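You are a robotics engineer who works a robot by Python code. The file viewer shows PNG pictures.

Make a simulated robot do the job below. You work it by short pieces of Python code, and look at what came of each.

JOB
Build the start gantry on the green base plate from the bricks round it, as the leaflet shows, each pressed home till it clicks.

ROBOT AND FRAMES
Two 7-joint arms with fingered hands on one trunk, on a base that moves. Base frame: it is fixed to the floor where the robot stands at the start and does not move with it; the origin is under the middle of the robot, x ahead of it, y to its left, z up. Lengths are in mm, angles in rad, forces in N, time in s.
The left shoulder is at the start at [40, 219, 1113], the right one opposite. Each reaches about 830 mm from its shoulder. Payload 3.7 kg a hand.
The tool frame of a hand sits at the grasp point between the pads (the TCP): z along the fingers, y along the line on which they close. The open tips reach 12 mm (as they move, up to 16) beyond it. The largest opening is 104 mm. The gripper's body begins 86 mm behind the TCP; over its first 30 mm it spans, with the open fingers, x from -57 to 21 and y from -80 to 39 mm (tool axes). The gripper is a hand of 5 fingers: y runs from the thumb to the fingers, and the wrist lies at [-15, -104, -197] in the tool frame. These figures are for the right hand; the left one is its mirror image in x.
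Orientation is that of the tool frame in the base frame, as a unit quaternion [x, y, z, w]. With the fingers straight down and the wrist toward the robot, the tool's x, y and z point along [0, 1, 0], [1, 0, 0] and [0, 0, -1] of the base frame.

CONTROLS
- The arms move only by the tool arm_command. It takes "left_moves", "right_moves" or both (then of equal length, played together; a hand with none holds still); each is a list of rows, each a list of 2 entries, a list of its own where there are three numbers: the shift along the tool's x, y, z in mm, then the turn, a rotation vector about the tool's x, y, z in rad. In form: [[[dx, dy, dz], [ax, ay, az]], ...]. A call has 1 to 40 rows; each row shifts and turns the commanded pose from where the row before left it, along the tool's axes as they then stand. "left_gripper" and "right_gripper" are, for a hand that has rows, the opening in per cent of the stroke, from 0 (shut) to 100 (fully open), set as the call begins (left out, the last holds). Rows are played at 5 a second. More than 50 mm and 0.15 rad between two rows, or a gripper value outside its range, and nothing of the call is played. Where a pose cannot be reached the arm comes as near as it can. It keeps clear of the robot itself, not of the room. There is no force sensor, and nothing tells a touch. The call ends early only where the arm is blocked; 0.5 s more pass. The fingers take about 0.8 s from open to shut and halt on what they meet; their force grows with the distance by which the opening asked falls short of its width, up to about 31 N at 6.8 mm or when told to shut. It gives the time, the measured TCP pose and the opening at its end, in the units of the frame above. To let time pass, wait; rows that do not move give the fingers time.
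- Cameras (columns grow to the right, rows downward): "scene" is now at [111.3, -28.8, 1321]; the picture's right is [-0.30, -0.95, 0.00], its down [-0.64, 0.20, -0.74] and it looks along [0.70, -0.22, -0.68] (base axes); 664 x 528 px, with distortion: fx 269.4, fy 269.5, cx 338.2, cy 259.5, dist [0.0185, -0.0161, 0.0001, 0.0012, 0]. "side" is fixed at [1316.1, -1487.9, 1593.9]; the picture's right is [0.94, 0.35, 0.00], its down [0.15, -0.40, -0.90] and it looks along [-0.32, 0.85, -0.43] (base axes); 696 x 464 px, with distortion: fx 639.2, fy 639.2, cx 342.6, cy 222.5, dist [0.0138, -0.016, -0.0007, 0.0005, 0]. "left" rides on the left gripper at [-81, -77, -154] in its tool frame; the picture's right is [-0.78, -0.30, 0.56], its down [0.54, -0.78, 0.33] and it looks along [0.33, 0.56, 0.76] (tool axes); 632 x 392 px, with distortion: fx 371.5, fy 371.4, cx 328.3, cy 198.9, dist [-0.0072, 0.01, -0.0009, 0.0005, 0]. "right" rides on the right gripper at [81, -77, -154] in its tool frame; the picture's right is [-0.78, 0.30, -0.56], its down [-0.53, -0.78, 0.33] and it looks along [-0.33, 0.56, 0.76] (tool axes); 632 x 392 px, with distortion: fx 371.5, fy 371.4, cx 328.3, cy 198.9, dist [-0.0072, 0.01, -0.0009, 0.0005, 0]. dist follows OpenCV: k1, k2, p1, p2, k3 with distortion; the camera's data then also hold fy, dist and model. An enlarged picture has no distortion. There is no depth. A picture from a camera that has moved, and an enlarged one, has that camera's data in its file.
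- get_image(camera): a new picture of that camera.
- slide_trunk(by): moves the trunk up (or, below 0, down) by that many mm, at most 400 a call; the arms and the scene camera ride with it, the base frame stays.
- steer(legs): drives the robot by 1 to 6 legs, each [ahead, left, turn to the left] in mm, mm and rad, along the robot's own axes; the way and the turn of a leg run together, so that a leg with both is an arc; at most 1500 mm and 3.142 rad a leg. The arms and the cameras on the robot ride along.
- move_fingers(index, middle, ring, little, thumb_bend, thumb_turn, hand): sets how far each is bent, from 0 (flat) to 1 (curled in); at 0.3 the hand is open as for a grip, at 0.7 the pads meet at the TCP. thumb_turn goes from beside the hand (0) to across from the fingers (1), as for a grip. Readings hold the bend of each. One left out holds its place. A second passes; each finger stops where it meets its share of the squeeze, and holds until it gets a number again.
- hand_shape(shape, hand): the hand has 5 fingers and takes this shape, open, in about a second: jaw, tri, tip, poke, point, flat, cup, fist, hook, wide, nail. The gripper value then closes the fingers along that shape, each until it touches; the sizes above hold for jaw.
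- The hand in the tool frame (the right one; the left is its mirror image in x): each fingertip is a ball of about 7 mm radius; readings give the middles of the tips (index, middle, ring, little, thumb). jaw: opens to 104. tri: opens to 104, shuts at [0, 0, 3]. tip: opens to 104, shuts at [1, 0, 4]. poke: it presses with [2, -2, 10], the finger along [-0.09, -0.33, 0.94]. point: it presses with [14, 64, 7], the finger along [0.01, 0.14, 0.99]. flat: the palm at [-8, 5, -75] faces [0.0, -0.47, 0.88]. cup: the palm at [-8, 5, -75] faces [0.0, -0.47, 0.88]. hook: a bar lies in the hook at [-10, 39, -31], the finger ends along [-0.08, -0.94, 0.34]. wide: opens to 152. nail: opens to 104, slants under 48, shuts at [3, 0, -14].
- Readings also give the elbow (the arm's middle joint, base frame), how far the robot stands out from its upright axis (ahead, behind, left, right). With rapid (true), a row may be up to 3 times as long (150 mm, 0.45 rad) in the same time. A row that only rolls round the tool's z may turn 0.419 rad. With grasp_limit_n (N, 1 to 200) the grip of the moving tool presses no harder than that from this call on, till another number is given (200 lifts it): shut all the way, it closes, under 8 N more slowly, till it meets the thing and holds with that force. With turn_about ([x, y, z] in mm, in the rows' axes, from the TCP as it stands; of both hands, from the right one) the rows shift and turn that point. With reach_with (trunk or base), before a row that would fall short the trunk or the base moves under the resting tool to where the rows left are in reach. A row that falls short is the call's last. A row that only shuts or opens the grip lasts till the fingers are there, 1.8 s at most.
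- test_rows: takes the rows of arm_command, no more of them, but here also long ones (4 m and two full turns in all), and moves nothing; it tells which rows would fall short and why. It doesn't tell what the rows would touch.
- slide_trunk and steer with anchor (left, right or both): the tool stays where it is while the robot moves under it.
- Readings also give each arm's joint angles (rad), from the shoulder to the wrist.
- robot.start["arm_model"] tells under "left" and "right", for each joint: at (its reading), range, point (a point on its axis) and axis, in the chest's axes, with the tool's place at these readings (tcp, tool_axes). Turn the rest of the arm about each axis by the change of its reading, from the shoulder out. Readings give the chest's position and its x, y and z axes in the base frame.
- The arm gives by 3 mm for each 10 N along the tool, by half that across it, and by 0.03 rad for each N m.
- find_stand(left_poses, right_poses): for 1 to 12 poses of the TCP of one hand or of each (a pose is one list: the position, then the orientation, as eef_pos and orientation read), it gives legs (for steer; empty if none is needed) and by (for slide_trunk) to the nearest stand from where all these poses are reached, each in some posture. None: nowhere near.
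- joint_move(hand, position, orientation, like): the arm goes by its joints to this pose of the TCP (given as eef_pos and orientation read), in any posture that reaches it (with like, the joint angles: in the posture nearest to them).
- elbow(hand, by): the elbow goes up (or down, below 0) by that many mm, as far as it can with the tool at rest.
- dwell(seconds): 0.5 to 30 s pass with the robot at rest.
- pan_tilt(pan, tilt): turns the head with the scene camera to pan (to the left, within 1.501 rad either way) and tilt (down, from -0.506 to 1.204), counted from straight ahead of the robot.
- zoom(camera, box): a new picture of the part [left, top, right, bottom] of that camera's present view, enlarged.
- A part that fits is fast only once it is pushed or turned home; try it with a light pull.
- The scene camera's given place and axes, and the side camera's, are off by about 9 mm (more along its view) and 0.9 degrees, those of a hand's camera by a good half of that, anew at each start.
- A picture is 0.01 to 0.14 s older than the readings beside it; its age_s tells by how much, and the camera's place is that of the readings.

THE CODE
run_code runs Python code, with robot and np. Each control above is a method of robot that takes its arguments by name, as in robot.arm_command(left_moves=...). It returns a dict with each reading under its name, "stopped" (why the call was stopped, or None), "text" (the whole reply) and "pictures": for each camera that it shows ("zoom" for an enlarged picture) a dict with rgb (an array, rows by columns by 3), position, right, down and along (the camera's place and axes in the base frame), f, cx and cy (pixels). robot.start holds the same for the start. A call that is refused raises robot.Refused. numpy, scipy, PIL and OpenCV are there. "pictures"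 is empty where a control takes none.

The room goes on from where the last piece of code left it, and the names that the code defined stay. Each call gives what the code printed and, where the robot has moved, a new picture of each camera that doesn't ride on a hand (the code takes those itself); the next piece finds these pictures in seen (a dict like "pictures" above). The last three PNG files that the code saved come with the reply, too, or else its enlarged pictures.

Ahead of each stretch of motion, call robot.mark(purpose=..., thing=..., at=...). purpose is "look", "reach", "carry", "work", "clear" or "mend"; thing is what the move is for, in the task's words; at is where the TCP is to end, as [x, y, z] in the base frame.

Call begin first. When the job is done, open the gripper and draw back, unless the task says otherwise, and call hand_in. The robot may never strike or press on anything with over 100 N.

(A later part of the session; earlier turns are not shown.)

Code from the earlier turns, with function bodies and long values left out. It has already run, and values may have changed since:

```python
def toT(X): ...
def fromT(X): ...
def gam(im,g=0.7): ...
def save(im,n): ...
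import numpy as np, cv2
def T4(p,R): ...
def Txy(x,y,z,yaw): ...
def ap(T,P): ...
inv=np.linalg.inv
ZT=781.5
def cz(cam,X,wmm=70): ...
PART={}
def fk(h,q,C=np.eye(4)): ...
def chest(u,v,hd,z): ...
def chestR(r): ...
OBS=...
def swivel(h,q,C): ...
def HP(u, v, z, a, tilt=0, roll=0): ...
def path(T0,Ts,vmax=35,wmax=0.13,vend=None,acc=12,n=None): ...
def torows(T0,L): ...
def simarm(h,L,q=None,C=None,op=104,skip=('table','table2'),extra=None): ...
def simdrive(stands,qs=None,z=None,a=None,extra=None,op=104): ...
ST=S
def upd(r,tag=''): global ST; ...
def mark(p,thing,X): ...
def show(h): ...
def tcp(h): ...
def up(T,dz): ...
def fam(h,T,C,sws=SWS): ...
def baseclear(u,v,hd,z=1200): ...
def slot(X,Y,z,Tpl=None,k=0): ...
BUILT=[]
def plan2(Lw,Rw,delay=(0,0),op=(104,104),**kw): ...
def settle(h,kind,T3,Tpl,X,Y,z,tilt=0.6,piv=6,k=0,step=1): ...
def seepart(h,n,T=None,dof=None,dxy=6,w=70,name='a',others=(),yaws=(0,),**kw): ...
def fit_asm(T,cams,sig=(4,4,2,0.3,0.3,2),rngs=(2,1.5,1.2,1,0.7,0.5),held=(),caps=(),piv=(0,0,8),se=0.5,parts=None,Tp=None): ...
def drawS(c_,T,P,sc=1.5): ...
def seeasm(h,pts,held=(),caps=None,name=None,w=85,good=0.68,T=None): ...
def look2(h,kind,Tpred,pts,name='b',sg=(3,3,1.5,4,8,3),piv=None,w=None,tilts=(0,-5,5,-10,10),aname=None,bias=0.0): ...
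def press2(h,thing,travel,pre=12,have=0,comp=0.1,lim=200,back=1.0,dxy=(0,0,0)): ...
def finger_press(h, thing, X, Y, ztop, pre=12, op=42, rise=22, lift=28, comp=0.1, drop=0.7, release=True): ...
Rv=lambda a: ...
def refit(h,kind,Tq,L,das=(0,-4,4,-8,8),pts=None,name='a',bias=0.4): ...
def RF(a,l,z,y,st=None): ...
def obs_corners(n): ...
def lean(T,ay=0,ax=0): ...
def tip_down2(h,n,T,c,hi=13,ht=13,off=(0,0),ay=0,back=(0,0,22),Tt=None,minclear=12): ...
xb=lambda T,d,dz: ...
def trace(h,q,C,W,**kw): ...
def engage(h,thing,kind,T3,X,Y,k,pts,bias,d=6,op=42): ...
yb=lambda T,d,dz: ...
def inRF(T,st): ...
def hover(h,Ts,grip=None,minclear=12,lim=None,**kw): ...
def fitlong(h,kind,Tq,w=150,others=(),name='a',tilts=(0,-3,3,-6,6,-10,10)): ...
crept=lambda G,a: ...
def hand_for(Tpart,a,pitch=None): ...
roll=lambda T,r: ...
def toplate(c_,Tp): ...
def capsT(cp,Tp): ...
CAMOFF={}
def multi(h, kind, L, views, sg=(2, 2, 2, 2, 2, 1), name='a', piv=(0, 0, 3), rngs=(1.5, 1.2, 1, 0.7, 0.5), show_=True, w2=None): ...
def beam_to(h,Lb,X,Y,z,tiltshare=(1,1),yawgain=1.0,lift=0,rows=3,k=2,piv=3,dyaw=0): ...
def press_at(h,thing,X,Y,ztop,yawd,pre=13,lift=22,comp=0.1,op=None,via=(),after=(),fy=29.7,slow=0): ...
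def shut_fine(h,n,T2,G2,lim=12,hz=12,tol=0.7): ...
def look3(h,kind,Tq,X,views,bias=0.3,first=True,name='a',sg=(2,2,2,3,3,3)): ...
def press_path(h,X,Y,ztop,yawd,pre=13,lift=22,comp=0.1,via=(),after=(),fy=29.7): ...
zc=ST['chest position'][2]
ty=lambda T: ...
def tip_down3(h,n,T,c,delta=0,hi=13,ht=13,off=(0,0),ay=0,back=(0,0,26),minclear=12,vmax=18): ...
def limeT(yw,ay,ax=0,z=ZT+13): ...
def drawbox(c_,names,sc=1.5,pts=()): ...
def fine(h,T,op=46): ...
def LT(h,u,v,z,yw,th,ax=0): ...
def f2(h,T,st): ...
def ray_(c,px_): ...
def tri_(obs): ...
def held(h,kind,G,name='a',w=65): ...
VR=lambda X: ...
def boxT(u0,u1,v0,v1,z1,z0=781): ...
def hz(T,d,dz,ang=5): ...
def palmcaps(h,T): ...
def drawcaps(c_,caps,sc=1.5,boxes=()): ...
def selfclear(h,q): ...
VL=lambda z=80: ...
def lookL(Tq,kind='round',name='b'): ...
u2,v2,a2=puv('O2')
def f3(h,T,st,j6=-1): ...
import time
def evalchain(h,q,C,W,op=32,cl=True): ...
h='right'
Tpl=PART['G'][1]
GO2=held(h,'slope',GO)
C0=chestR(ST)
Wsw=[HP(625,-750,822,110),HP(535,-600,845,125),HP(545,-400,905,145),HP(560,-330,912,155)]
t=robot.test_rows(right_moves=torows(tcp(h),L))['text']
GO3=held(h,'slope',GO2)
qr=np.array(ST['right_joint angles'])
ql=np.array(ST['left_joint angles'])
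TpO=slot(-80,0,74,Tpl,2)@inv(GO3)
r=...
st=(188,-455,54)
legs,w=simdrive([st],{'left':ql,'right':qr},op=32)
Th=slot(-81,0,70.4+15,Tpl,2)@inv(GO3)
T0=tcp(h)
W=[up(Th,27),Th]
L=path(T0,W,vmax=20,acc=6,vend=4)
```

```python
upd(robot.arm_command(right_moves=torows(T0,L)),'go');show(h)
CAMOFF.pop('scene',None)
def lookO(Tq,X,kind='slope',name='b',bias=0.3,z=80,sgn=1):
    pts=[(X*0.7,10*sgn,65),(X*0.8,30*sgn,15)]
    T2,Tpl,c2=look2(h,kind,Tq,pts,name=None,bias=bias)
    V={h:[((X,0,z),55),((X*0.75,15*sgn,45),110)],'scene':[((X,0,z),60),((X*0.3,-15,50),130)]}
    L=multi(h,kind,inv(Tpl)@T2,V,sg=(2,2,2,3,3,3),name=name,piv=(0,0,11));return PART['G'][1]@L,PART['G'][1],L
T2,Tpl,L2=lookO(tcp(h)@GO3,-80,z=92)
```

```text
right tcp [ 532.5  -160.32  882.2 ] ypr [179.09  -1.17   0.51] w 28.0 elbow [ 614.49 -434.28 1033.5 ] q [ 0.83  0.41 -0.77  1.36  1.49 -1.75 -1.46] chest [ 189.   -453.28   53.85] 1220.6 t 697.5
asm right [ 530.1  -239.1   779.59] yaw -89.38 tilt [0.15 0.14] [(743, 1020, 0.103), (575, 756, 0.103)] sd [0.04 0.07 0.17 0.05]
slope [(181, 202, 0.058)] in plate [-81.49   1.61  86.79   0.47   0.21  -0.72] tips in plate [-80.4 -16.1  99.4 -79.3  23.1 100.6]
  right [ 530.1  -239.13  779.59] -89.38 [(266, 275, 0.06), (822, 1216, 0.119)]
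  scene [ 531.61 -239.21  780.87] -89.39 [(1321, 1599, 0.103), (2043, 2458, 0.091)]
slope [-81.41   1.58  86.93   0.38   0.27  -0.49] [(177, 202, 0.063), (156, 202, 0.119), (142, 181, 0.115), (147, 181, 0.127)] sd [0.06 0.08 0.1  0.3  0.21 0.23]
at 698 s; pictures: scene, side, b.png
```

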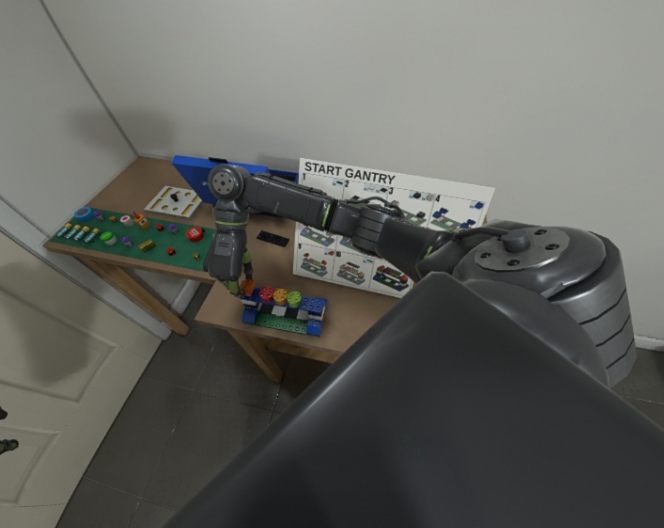

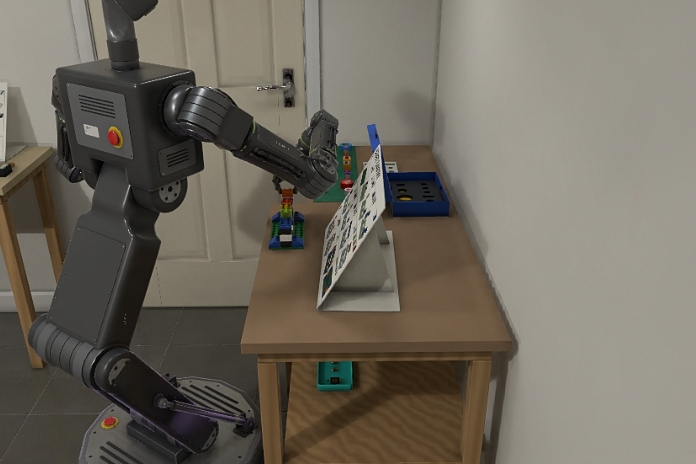

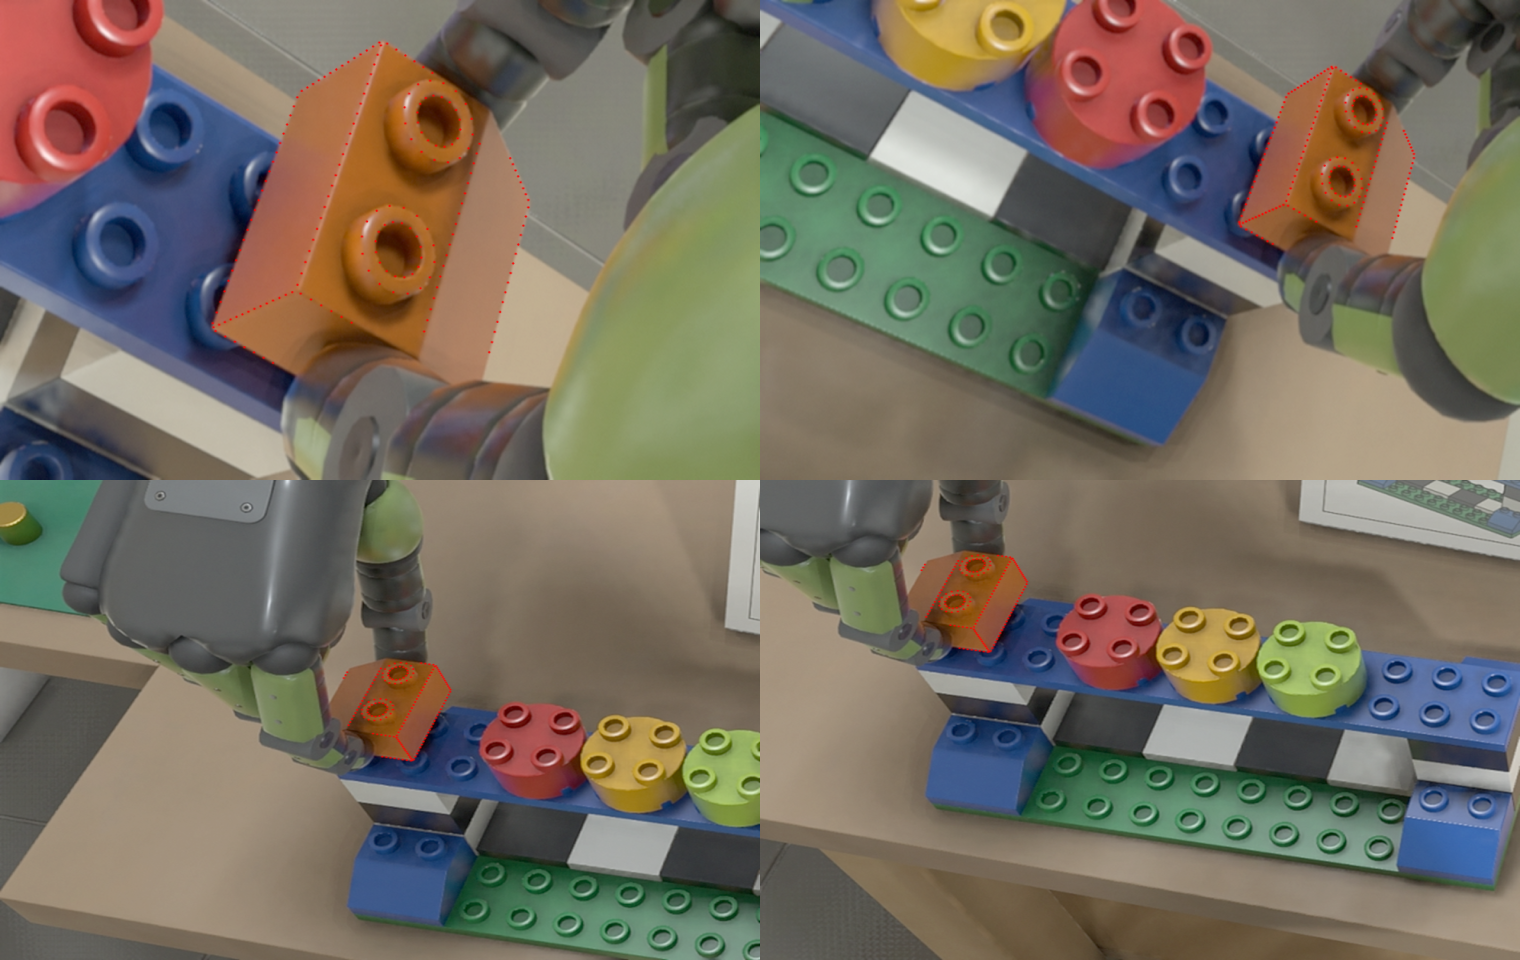

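```python
Tq=settle(h,'slope',T2,Tpl,-80,0,70.4+4.0,tilt=0.6,piv=11,k=2,step=4)
T3,Tpl,L3=lookO(Tq,-80)
```

```text
move [ 1.27  1.13 12.57 -0.22  0.18 -0.49]
right tcp [ 531.08 -161.89  868.5 ] ypr [179.5   -1.78   0.64] w 27.6 elbow [ 613.01 -436.25 1027.5 ] q [ 0.81  0.41 -0.78  1.34  1.48 -1.74 -1.49] chest [ 188.96 -453.38   53.85] 1220.6 t 698.8
asm right [ 529.38 -238.96  779.44] yaw -89.33 tilt [0.08 0.11] [(702, 958, 0.105), (562, 720, 0.098)] sd [0.05 0.08 0.18 0.05]
slope [(199, 207, 0.053)] in plate [-80.26   0.    74.15  -0.19   0.8   -0.26] tips in plate [-79.  -17.6  86.9 -79.   22.   86.7]
  right [ 529.35 -238.95  779.32] -89.31 [(243, 261, 0.07), (789, 1170, 0.111)]
  scene [ 531.41 -239.47  780.74] -89.35 [(1379, 1654, 0.102), (1986, 2376, 0.095)]
slope [-80.15   0.1   74.36  -0.05   0.87  -0.22] [(182, 207, 0.071), (173, 207, 0.1), (153, 179, 0.106), (146, 179, 0.1)] sd [0.05 0.08 0.11 0.3  0.2  0.23]
at 699 s; pictures: scene, side, b.png
```

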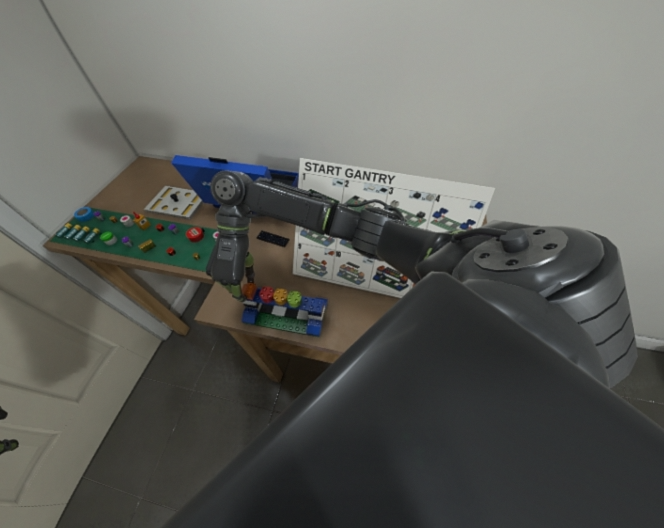

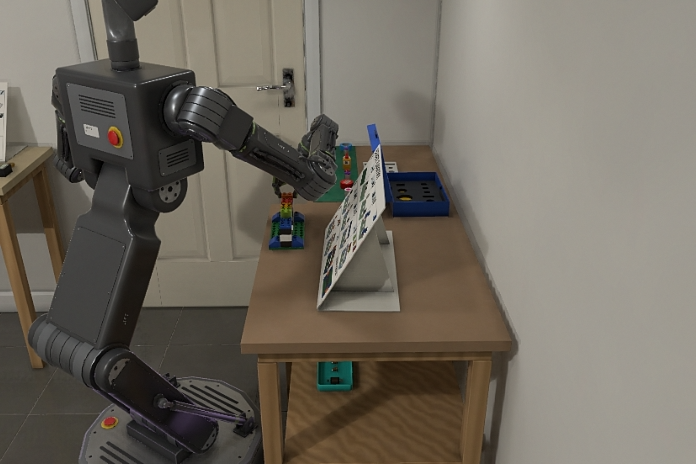

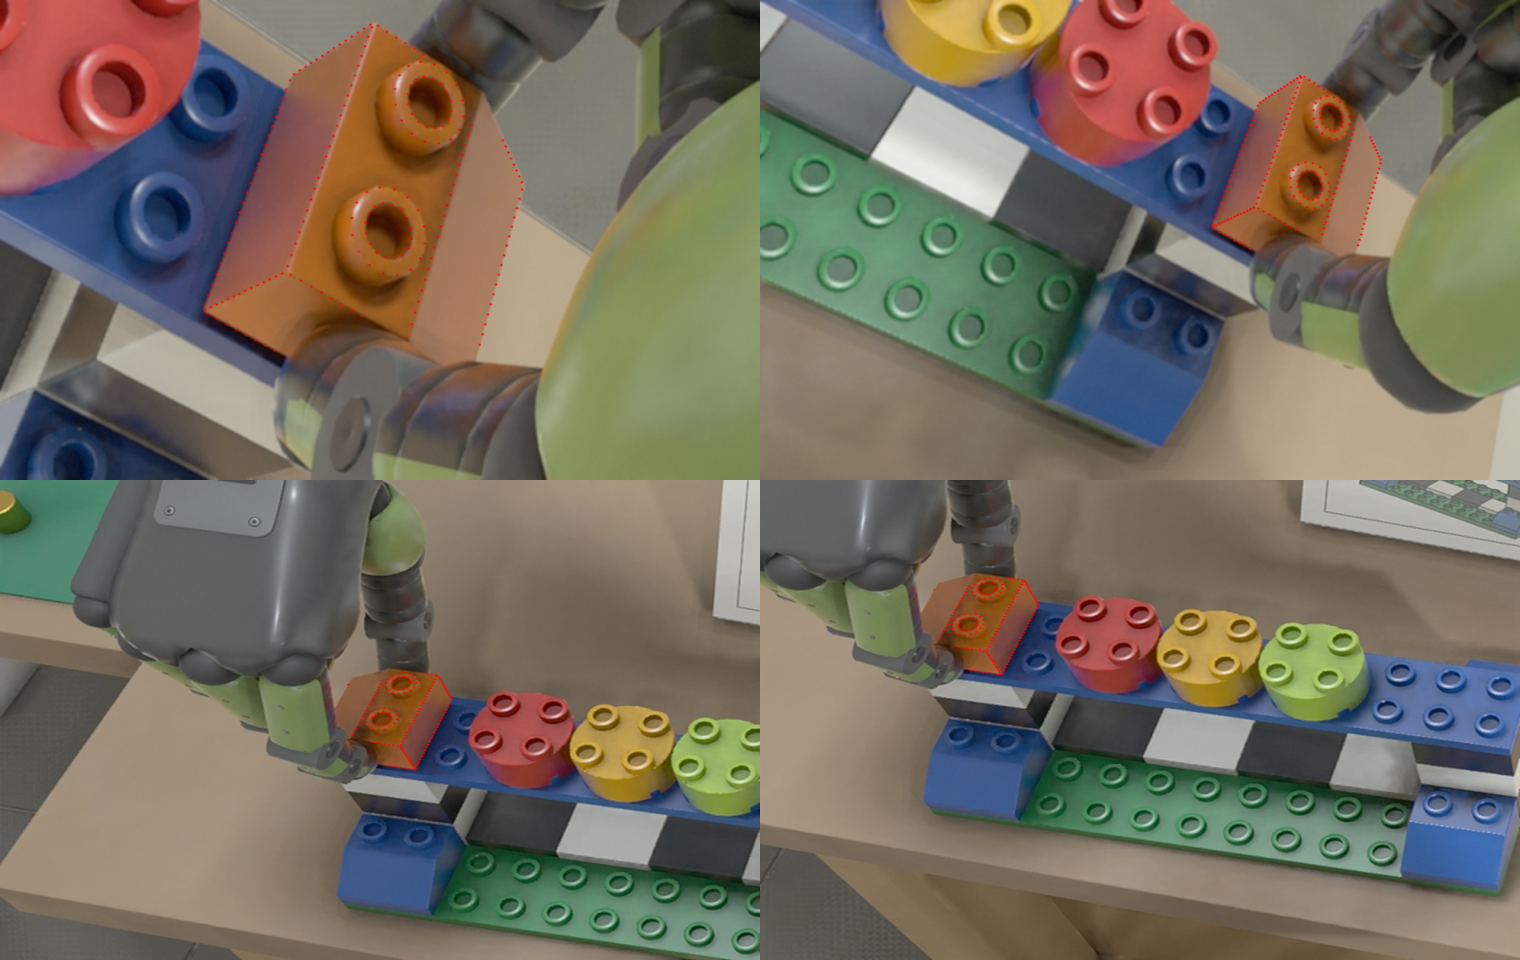

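```python
def engage2(h,thing,T3,d=6,op=42):
    Gt=inv(tcp(h))@T3;T0=tcp(h);mark('work',thing,up(T0,-2)[:3,3])
    L=[up(T0,-d/2),up(T0,-d),up(T0,-d),up(T0,-2)];upd(robot.arm_command(**{h+'_moves':torows(T0,L)}),'go');print('went',T0[2,3]-tcp(h)[2,3]);Tq=tcp(h)@Gt
    mark('clear',thing,tcp(h)[:3,3]);upd(robot.arm_command(**{h+'_moves':[[[0,0,0],[0,0,0]]],h+'_gripper':op,'grasp_limit_n':200}),'go');show(h)
engage2(h,'orange slope brick',T3)
T4_,Tpl,L4=lookO(Tpl@Txy(-80,0,73,np.pi),-80)
```

```text
went 0.29913472348687264
right tcp [ 530.65 -160.08  866.7 ] ypr [179.5   -1.78   0.64] w 44.3 elbow [ 610.71 -436.8  1028.9 ] q [ 0.81  0.4  -0.78  1.33  1.48 -1.74 -1.5 ] chest [ 188.96 -453.38   53.85] 1220.6 t 701.3
asm right [ 528.58 -239.55  780.78] yaw -89.34 tilt [0.05 0.07] [(674, 934, 0.102), (542, 708, 0.102)] sd [0.05 0.08 0.18 0.05]
slope [(227, 253, 0.054)] in plate [-80.32  -0.08  73.26  -0.58  -0.15  -0.13] tips in plate [-79.2 -27.8  85.6 -78.4  30.1  84.4]
  right [ 528.56 -239.56  780.7 ] -89.34 [(240, 257, 0.072), (778, 1149, 0.113)]
  scene [ 531.46 -239.39  780.83] -89.37 [(1406, 1663, 0.092), (2001, 2395, 0.092)]
slope [-80.21  -0.03  73.48  -0.5   -0.11   0.11] [(234, 255, 0.057), (191, 255, 0.127), (163, 199, 0.082), (171, 199, 0.117)] sd [0.05 0.06 0.09 0.26 0.19 0.2 ]
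at 701 s; pictures: scene, side, b.png
```

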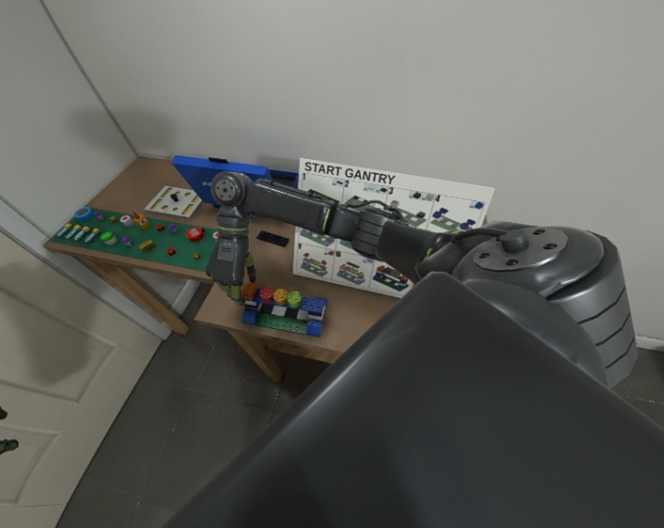

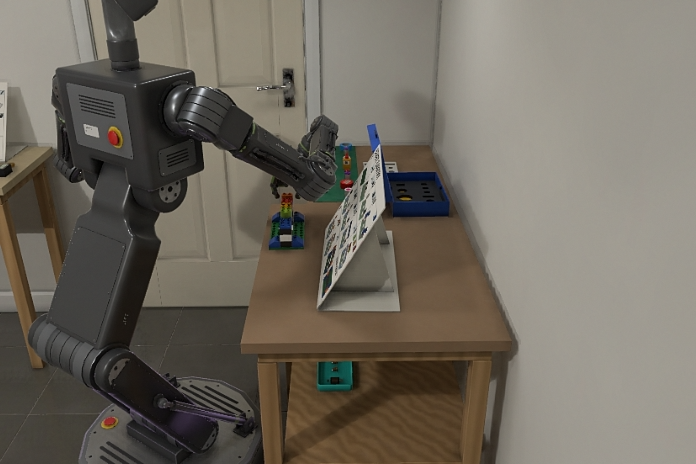

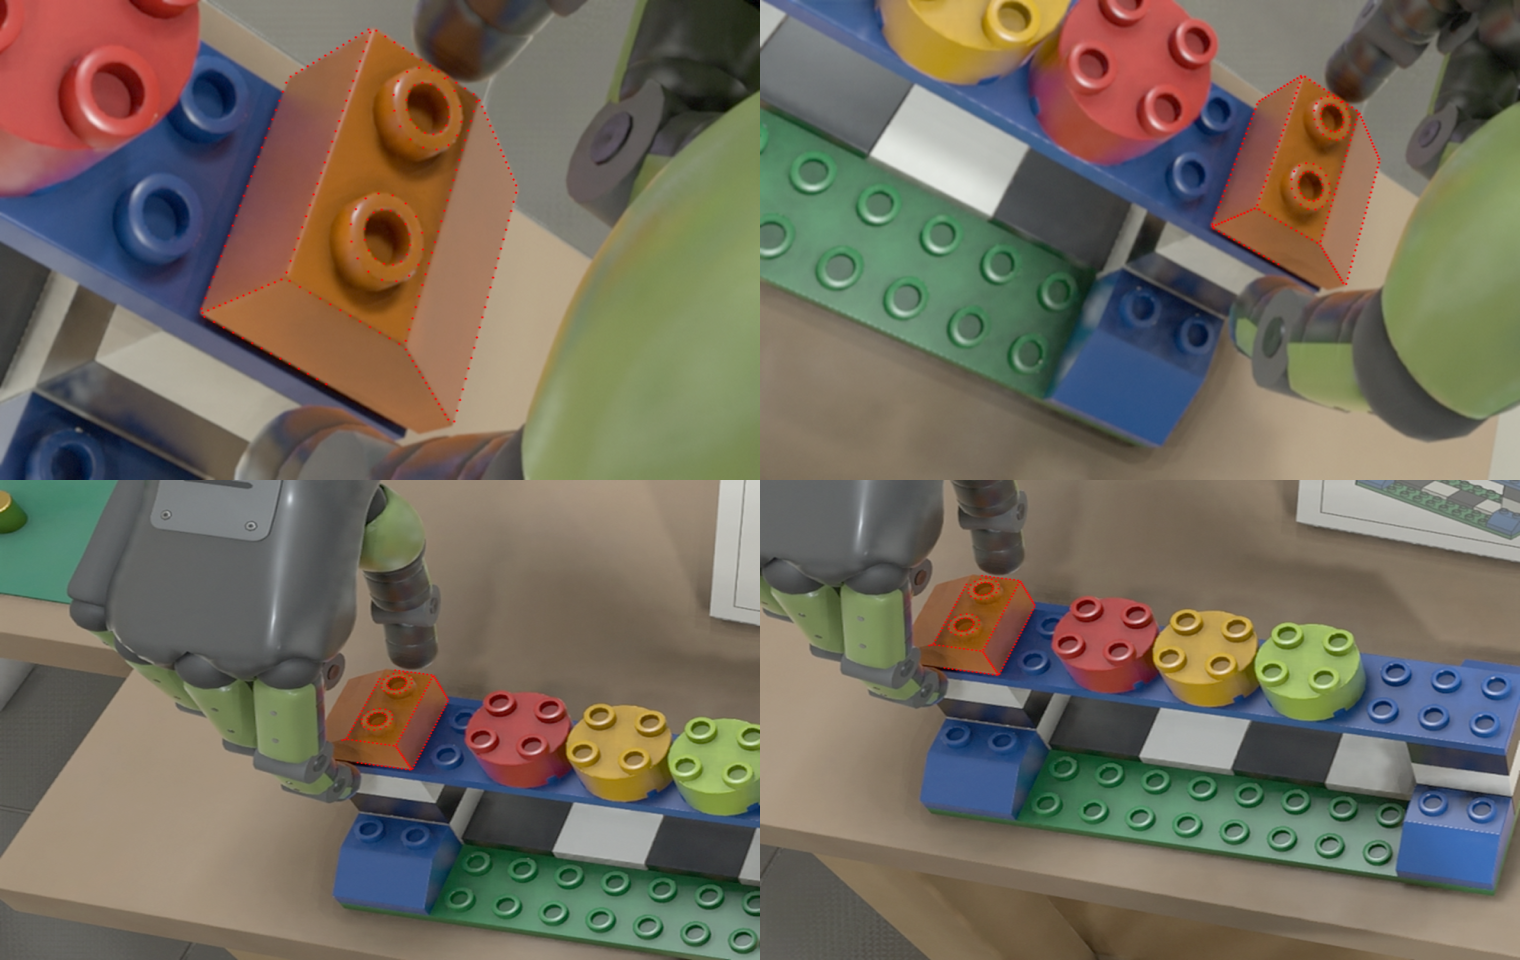

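```python
def hover_tip(h,thing,X,Y,ztop,yd,pts,held,dz=11,rise=24):
    Tpl=PART['G'][1];Tu=HP(0,0,0,yd);s=1 if h=='right' else -1;Ta=T4(ap(Tpl,[X,Y,ztop+dz])-Tu[:3,:3]@[0.2*s,29.7,10.5],Tu[:3,:3]);T0=tcp(h)
    W=[up(T0,rise),up(Ta,3),Ta];L=path(T0,W,vmax=16,acc=6,vend=4);sa=simarm(h,L,op=44);print(len(L),sa['margin'],sa['worst'][:1]);assert sa['margin']>0.08
    mark('work',thing,up(Ta,-dz)[:3,3]);upd(robot.arm_command(**{h+'_moves':torows(T0,L)}),'go');show(h)
    Tpl,cams=seeasm(h,pts,held=[(k,Tpl@L_) for k,L_ in held],name=None);PART['G'][1]=Tpl
    print('tips',ap(inv(Tpl)@tcp(h),np.array(ST[h+'_fingertips'])[[0,4]]).ravel())
hover_tip(h,'orange slope brick',-80.2,0,89.6,177,[(-56,10,65),(-64,30,15)],[('slope',L4)],dz=13)
```

```text
6 0.23 [(62, 'leaf', 'elb', 4)]
right tcp [ 559.4 -160.4  892.7] ypr [177.03   0.2    0.28] w 44.4 elbow [ 623.53 -438.32 1041.3 ] q [ 0.86  0.44 -0.75  1.34  1.49 -1.77 -1.47] chest [ 189.1  -453.32   53.85] 1220.6 t 702.8
asm right [ 528.8  -240.22  780.41] yaw -89.34 tilt [0.16 0.09] [(698, 976, 0.099), (573, 759, 0.097)] sd [0.05 0.09 0.19 0.05]
tips [-81.04   1.28 109.91 -77.55  59.17 110.67]
at 703 s; pictures: scene, side, 3275_zoom.png, 3277_zoom.png
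```

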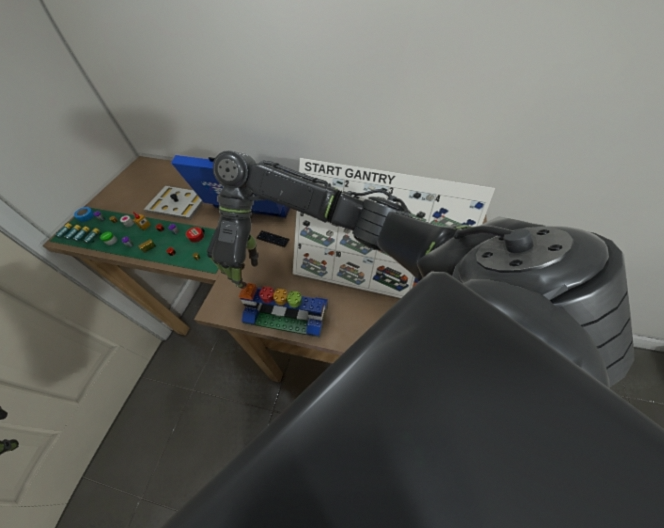

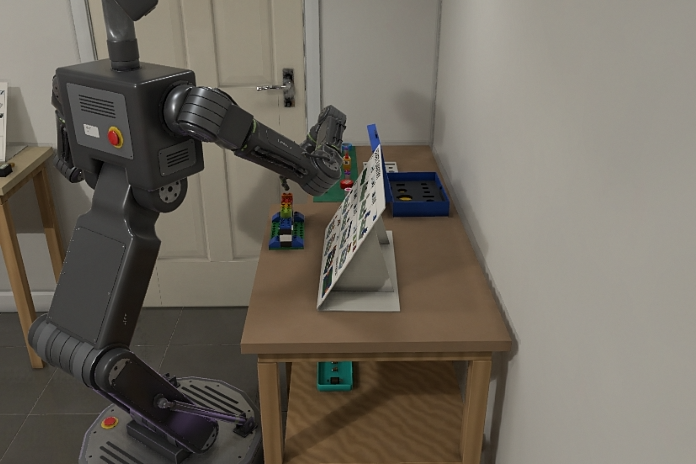

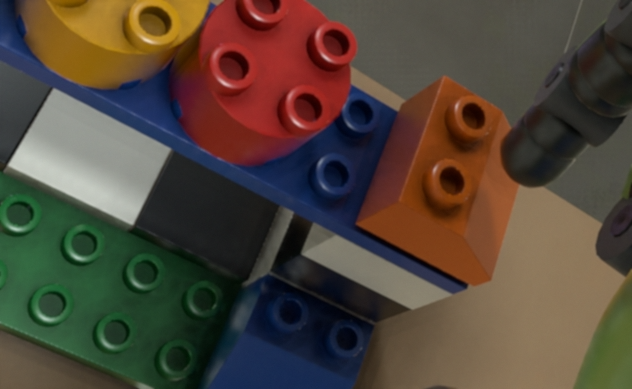

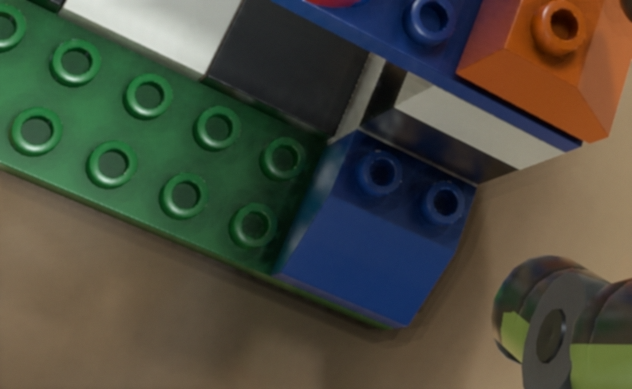

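```python
print(np.array(ST['right_fingertips'])[0])
press_at(h,'orange slope brick',-80.0,0,89.6,177,lift=22,fy=29.0)
T5,Tpl,L5=lookO(PART['G'][1]@Txy(-80,0,70.4,np.pi),-80)
```

```text
[-0.2 28.9  3.8]
12 0.23 [(58, 'leaf', 'fore', 6)]
right tcp [ 558.09 -161.69  900.  ] ypr [177.03  -0.01  -0.41] w 42.9 elbow [ 624.2  -443.92 1042.8 ] q [ 0.86  0.45 -0.74  1.36  1.49 -1.77 -1.45] chest [ 188.96 -453.38   53.85] 1220.6 t 705.6
[ -0.2  28.9   3.8  -0.4 -29.1   3.1]
asm right [ 529.19 -239.39  780.09] yaw -89.41 tilt [0.16 0.07] [(745, 996, 0.097), (596, 767, 0.088)] sd [0.05 0.09 0.19 0.05]
slope [(206, 214, 0.069)] in plate [-80.81  -0.92  69.16  -0.43   0.39   0.14] tips in plate [-80.2   0.5 117.8 -76.7  58.4 118.4]
  right [ 529.18 -239.43  780.09] -89.40 [(253, 281, 0.086), (837, 1211, 0.107)]
  scene [ 531.61 -239.36  780.81] -89.35 [(1398, 1674, 0.096), (2021, 2414, 0.094)]
slope [-80.12  -0.05  70.47  -0.13   0.15   0.14] [(180, 215, 0.066), (173, 215, 0.138), (183, 218, 0.094), (188, 218, 0.119)] sd [0.05 0.07 0.09 0.3  0.19 0.2 ]
at 706 s; pictures: scene, side, b.png
```

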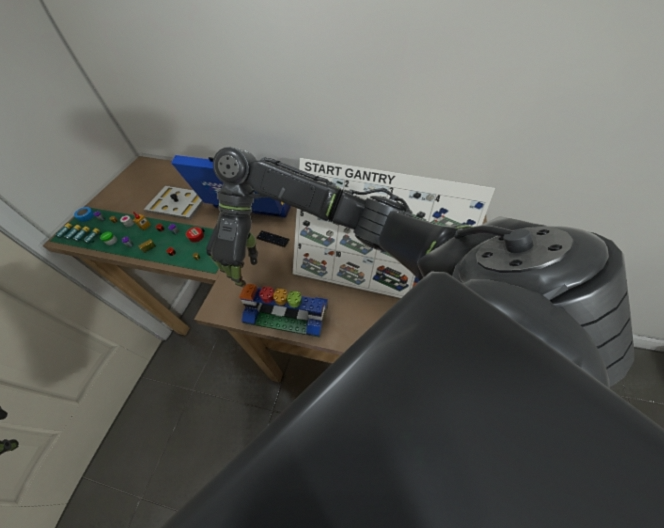

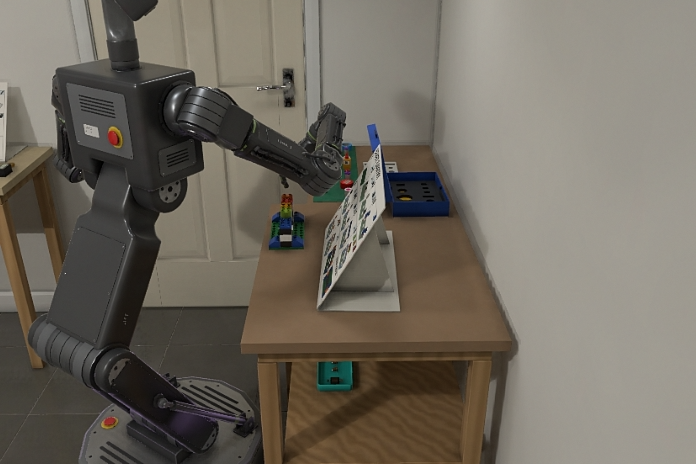

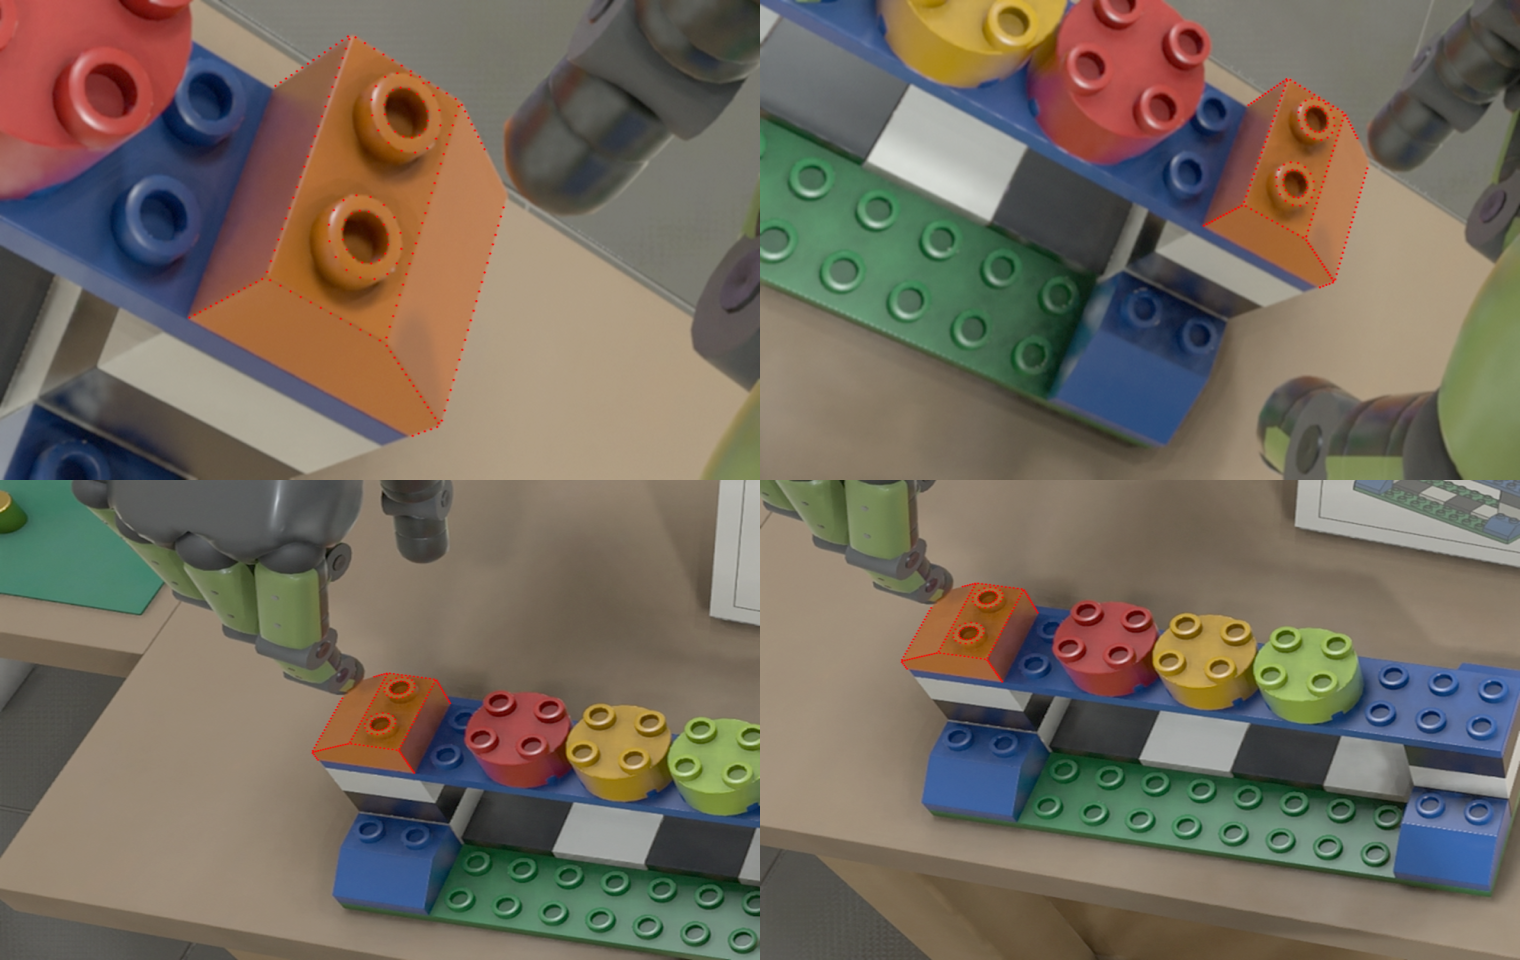

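```python
BUILT.append(('O1',Txy(-80,0,70.4,np.pi)))
C0=chestR(ST);qr=np.array(ST['right_joint angles']);ql=np.array(ST['left_joint angles'])
OBS['model']=(Tpl@Txy(0,0,47,0),np.array([96,48,47.]))
for P in [None,(400,-150,930,90),(380,-190,930,70),(370,-200,930,50)]:
    W=[up(tcp(h),28)] if P is None else [up(tcp(h),22),RF(*P)]
    r=evalchain(h,qr,C0,W);print(P,r)
    if r is None: continue
    for route in ([(185,85,-28)],[(120,-200,10),(185,85,-28)],[(125,-120,5),(185,85,-28)]):
        print('   ',route,simdrive(route,{'left':ql,'right':r['q']},op=46)[1][:4])
del OBS['model']
```

```text
None {'n': 3, 'mg': 0.19, 'j6': 1.78, 'j2': 1.13, 'step': 0.03, 'w': (44, 'model', 'th'), 'sw': -43, 'q': array([ 0.9 ,  0.45, -0.72,  1.39,  1.52, -1.82, -1.4 ])}
    [(185, 85, -28)] [(19, 'lid', 'l_fing', 1.0), (46, 'model', 'r_fing', 0.54), (61, 'clutter', 'l_fing', 1.0), (62, 'leaf', 'r_elb', 0.0)]
    [(120, -200, 10), (185, 85, -28)] [(19, 'lid', 'l_fing', 2.0), (46, 'model', 'r_fing', 1.38), (61, 'clutter', 'l_fing', 2.0), (61, 'leaf', 'r_wr', 0.5)]
    [(125, -120, 5), (185, 85, -28)] [(19, 'lid', 'l_fing', 2.0), (46, 'model', 'r_fing', 1.38), (61, 'clutter', 'l_fing', 2.0), (62, 'leaf', 'r_elb', 0.0)]
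(400, -150, 930, 90) {'n': 8, 'mg': 0.21, 'j6': 1.53, 'j2': 0.87, 'step': 0.13, 'w': (38, 'leaf', 'elb'), 'sw': -40, 'q': array([ 0.59,  0.7 , -0.54,  1.89,  1.43, -1.53, -0.8 ])}
    [(185, 85, -28)] [(19, 'lid', 'l_fing', 1.0), (38, 'leaf', 'r_elb', 0.0), (46, 'model', 'r_fing', 0.0), (59, 'supR', 'r_elb', 0.0)]
    [(120, -200, 10), (185, 85, -28)] [(19, 'lid', 'l_fing', 2.0), (38, 'leaf', 'r_elb', 0.0), (46, 'model', 'r_fing', 1.42), (59, 'supR', 'r_elb', 0.0)]
    [(125, -120, 5), (185, 85, -28)] [(19, 'lid', 'l_fing', 2.0), (38, 'leaf', 'r_elb', 0.0), (46, 'model', 'r_fing', 0.0), (59, 'supR', 'r_elb', 0.0)]
(380, -190, 930, 70) {'n': 10, 'mg': 0.21, 'j6': 1.37, 'j2': 0.7, 'step': 0.13, 'w': (38, 'leaf', 'elb'), 'sw': -34, 'q': array([ 0.38,  0.87, -0.4 ,  2.09,  1.34, -1.37, -0.51])}
    [(185, 85, -28)] [(19, 'lid', 'l_fing', 1.0), (42, 'leaf', 'r_elb', 0.0), (45, 'model', 'r_fing', 0.58), (61, 'clutter', 'l_fing', 1.0)]
    [(120, -200, 10), (185, 85, -28)] [(19, 'lid', 'l_fing', 2.0), (42, 'leaf', 'r_elb', 0.0), (44, 'model', 'r_fing', 0.38), (61, 'clutter', 'l_fing', 2.0)]
    [(125, -120, 5), (185, 85, -28)] [(19, 'lid', 'l_fing', 2.0), (42, 'leaf', 'r_elb', 0.0), (45, 'model', 'r_fing', 1.33), (61, 'clutter', 'l_fing', 2.0)]
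(370, -200, 930, 50) {'n': 13, 'mg': 0.21, 'j6': 1.28, 'j2': 0.65, 'step': 0.14, 'w': (38, 'leaf', 'elb'), 'sw': -31, 'q': array([ 0.23,  0.93, -0.31,  2.25,  1.12, -1.28, -0.11])}
    [(185, 85, -28)] [(19, 'lid', 'l_fing', 1.0), (48, 'model', 'r_fing', 0.5), (50, 'leaf', 'r_elb', 0.0), (61, 'clutter', 'l_fing', 1.0)]
    [(120, -200, 10), (185, 85, -28)] [(19, 'lid', 'l_fing', 2.0), (48, 'model', 'r_fing', 0.54), (50, 'leaf', 'r_elb', 0.0), (61, 'clutter', 'l_fing', 2.0)]
    [(125, -120, 5), (185, 85, -28)] [(19, 'lid', 'l_fing', 2.0), (48, 'model', 'r_fing', 1.12), (50, 'leaf', 'r_elb', 0.0), (61, 'clutter', 'l_fing', 2.0)]
at 706 s; pictures: none, as the robot has not moved
```

```python
OBS['model']=(Tpl@Txy(0,0,47,0),np.array([96,48,47.]))
r=evalchain(h,qr,C0,[up(tcp(h),28)]);Tg2=LT('left',u2,v2,ZT+13,a2+90,-23)
for stL in [(195,110,-22),(200,120,-20),(205,105,-18),(190,130,-25),(215,120,-15)]:
    CL=chest(stL[0],stL[1],np.radians(stL[2]),zc)
    print(stL,baseclear(*stL,zc),toT(fk('left',ql,CL)[0][:3,3]).round(),fam('left',Tg2,CL)['d'].round())
    for route in ([stL],[(120,-150,10),stL]):
        print('   ',simdrive(route,{'left':ql,'right':r['q']},op=46)[1][:5])
del OBS['model']
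```

```text
(195, 110, -22) 80 [730. 240. 923.] 570.0
    [(22, 'wallL', 'l_elb', 1.0), (46, 'model', 'r_fing', 0.92), (61, 'clutter', 'l_fing', 1.0), (62, 'leaf', 'r_elb', 0.0), (80, 'legFL', 'base', 1.0)]
    [(22, 'wallL', 'l_elb', 2.0), (46, 'model', 'r_fing', 1.88), (61, 'clutter', 'l_fing', 2.0), (62, 'leaf', 'r_elb', 0.0), (80, 'legFL', 'base', 2.0)]
(200, 120, -20) 85 [730. 268. 923.] 574.0
    [(3, 'wallL', 'l_elb', 1.0), (47, 'model', 'r_fing', 0.0), (61, 'clutter', 'l_fing', 1.0), (62, 'leaf', 'r_elb', 0.0), (85, 'legFL', 'base', 1.0)]
    [(3, 'wallL', 'l_elb', 2.0), (47, 'model', 'r_fing', 0.0), (61, 'clutter', 'l_fing', 2.0), (62, 'leaf', 'r_elb', 0.0), (84, 'legFL', 'base', 1.92)]
(205, 105, -18) 74 [729. 272. 923.] 573.0
    [(11, 'wallL', 'l_elb', 1.0), (47, 'model', 'r_fing', 0.0), (61, 'clutter', 'l_fing', 1.0), (62, 'leaf', 'r_elb', 0.0), (74, 'legFL', 'base', 1.0)]
    [(11, 'wallL', 'l_elb', 2.0), (47, 'model', 'r_fing', 0.0), (61, 'clutter', 'l_fing', 2.0), (62, 'leaf', 'r_elb', 0.0), (73, 'legFL', 'base', 1.96)]
(190, 130, -25) 94 [731. 232. 923.] 568.0
    [(15, 'wallL', 'l_elb', 1.0), (46, 'model', 'r_fing', 0.58), (61, 'clutter', 'l_fing', 1.0), (62, 'leaf', 'r_elb', 0.0), (91, 'lid', 'l_fing', 1.0)]
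    [(15, 'wallL', 'l_elb', 2.0), (46, 'model', 'r_fing', 1.54), (61, 'clutter', 'l_fing', 2.0), (62, 'leaf', 'r_elb', 0.0), (91, 'lid', 'l_fing', 2.0)]
(215, 120, -15) 69 [730. 314. 923.] 578.0
    [(-15, 'wallL', 'l_elb', 1.0), (47, 'model', 'r_fing', 0.0), (61, 'clutter', 'l_fing', 1.0), (62, 'leaf', 'r_elb', 0.0), (69, 'legFL', 'base', 1.0)]
    [(-15, 'wallL', 'l_elb', 2.0), (47, 'model', 'r_fing', 0.0), (61, 'clutter', 'l_fing', 2.0), (62, 'leaf', 'r_elb', 0.0), (69, 'legFL', 'base', 2.0)]
at 706 s; pictures: none, as the robot has not moved
```

```python
OBS['model']=(Tpl@Txy(0,0,47,0),np.array([96,48,47.]));res=[];rng=np.random.default_rng(3);t0=time.time()
while time.time()-t0<50:
    stL=(rng.uniform(180,205),rng.uniform(50,110),rng.uniform(-38,-22));CL=chest(stL[0],stL[1],np.radians(stL[2]),zc)
    F=fam('left',Tg2,CL)
    if F is None or F['d']>572: continue
    P=(rng.uniform(370,450),rng.uniform(280,420),rng.uniform(900,925),rng.uniform(0,45))
    e=evalchain('left',ql,C0,[RF(*P)],cl=False)
    if e is None: continue
    w=simdrive([stL],{'left':e['q'],'right':r['q']},op=46)[1];w=[x for x in w if x[1] not in('model','clutter') and x[3]>0.1]
    res.append((min(w[0][0],e['mg']*300),np.round(stL),np.round(P),round(F['d']),e['mg'],w[:3]))
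res.sort(key=lambda x:-x[0]);print(len(res))
for x in res[:6]: print(x)
del OBS['model']
```

```text
457
(77, array([183.,  69., -28.]), array([400., 380., 919.,  34.]), 556, 0.27, [(77, 'legFL', 'base', 1.0), (84, 'wallL', 'l_elb', 1.0)])
(75.0, array([193., 101., -28.]), array([421., 335., 909.,  32.]), 552, 0.25, [(76, 'legFL', 'base', 1.0), (79, 'lid', 'l_fing', 1.0)])
(75, array([189.,  73., -33.]), array([386., 408., 911.,  32.]), 537, 0.31, [(75, 'lid', 'l_fing', 1.0), (76, 'legFL', 'base', 1.0)])
(73, array([187.,  62., -28.]), array([409., 395., 905.,  40.]), 552, 0.29, [(73, 'legFL', 'base', 1.0), (90, 'knob', 'l_fing', 1.0)])
(73, array([189.,  75., -32.]), array([424., 413., 901.,  38.]), 540, 0.36, [(73, 'knob', 'l_fing', 1.0), (73, 'lid', 'l_palm', 1.0)])
(72, array([188.,  65., -28.]), array([425., 379., 910.,  34.]), 552, 0.31, [(72, 'legFL', 'base', 1.0), (73, 'lid', 'l_fing', 1.0)])
at 706 s; pictures: none, as the robot has not moved
```

```python
stL=(183,72,-29)
mv,Qs=plan2([RF(405,385,915,33)],[up(tcp('right'),30)],op=(46,44),vmax=30,acc=7)
OBS['model']=(Tpl@Txy(0,0,47,0),np.array([96,48,47.]))
legs,w=simdrive([stL],{'left':Qs['left'][-1],'right':Qs['right'][-1]},op=46);print(legs,w);del OBS['model']
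assert w[0][0]>40
mark('reach','second orange slope brick',Tg2[:3,3])
upd(robot.arm_command(**mv,left_gripper=45),'go');show('left');show('right')
upd(robot.steer(legs=legs),'steer');show('left');show('right');print(ST['stopped'])
save(gam(robot.get_image(camera='left')['pictures']['left']['rgb'],0.7),'a')
```

```text
left 8 {'q': array([ 0.03,  0.57,  0.14,  2.19,  0.23, -1.7 ,  0.66]), 'err': np.float64(0.0), 'margin': np.float64(0.3), 'sw': -56, 'worst': [(363, 'legFL', 'fing', 0), (392, 'wallL', 'fing', 6), (394, 'clutter', 'fing', 0)]}
right 8 {'q': array([ 0.9 ,  0.45, -0.72,  1.39,  1.53, -1.82, -1.39]), 'err': np.float64(0.1), 'margin': np.float64(0.19), 'sw': -43, 'worst': [(62, 'leaf', 'elb', 0), (91, 'supL', 'fore', 0), (92, 'lid', 'wr', 0)]}
arms apart 282
[[117.15316808216035, 562.0565055911702, -1.4459828443918]] [(47, 'model', 'r_fing', 0.46), (55, 'clutter', 'l_fing', 0.88), (63, 'leaf', 'r_elb', 0.0), (78, 'legFL', 'base', 1.0), (82, 'wallL', 'l_elb', 1.0)]
left tcp [116.57  99.56 914.  ] ypr [87.    0.13 -0.09] w 45.6 elbow [ -90.87 -171.78  955.6 ] q [ 0.03  0.56  0.15  2.19  0.23 -1.71  0.66] chest [ 188.98 -453.6    53.85] 1220.2 t 708.3
right tcp [ 558.18 -162.49  929.3 ] ypr [177.03  -0.01  -0.41] w 42.9 elbow [ 637.62 -442.75 1062.4 ] q [ 0.93  0.49 -0.79  1.41  1.58 -1.77 -1.39] chest [ 188.98 -453.6    53.85] 1220.2 t 708.3
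left tcp [726.47 210.63 915.  ] ypr [ 3.48 -0.1   0.06] w 45.6 elbow [434.07 382.13 953.3 ] q [ 0.03  0.56  0.14  2.2   0.23 -1.71  0.66] chest [183.94  76.84 -29.67] 1221.7 t 712.6
right tcp [ 514.61 -258.61  929.3 ] ypr [93.32 -0.03 -0.36] w 42.9 elbow [ 246.61 -367.87 1060.8 ] q [ 0.93  0.49 -0.79  1.41  1.58 -1.77 -1.39] chest [183.94  76.84 -29.67] 1221.7 t 712.6
None
at 713 s; pictures: scene, side, a.png
```

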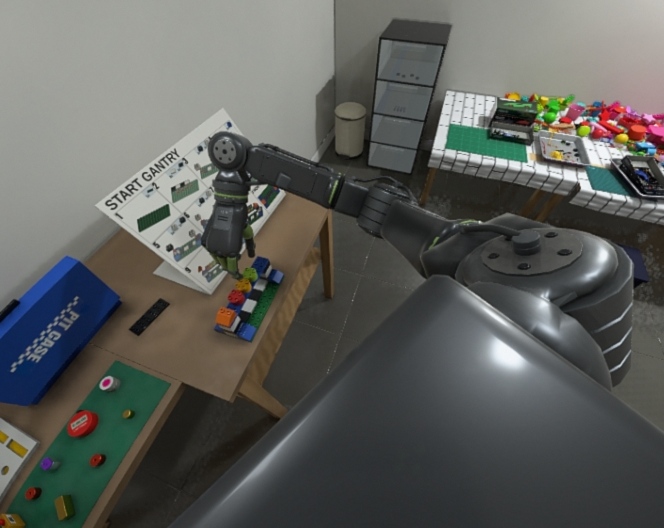

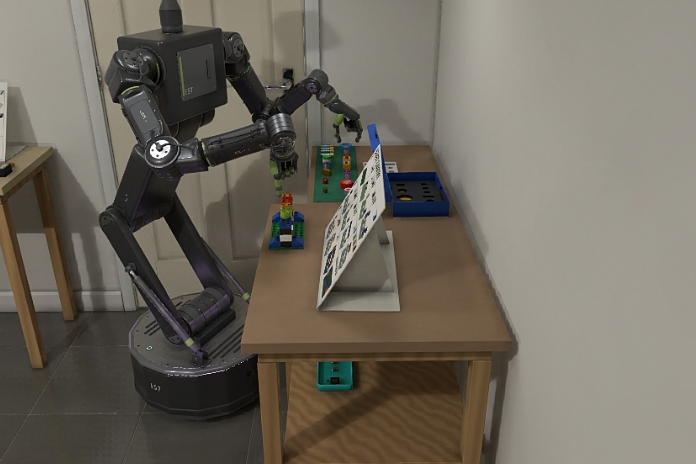

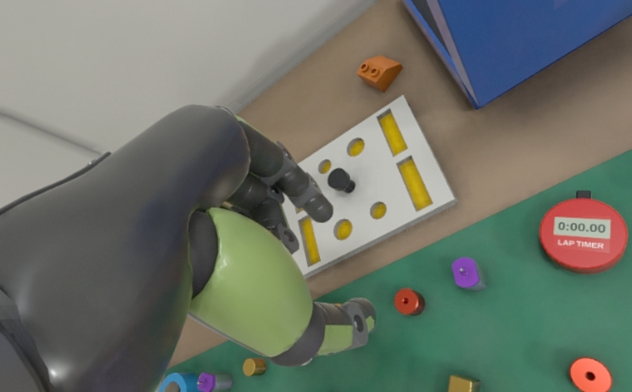

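```python
h='left'
T,c,G=seepart(h,'O2',dxy=10,w=90,yaws=(0,-4,4))
cg=cz('left',np.r_[fromT([880,170]),790],260);save(drawbox(cg,['gauge','knob','case','lid']),'b')
```

```text
O2 left [948.98 163.07 780.01] yaw -64.34 [(260, 265, 0.05)] tips in part [-126.22 -153.62  130.45 -149.76 -209.25  131.06]
at 713 s; pictures: a.png, b.png
```

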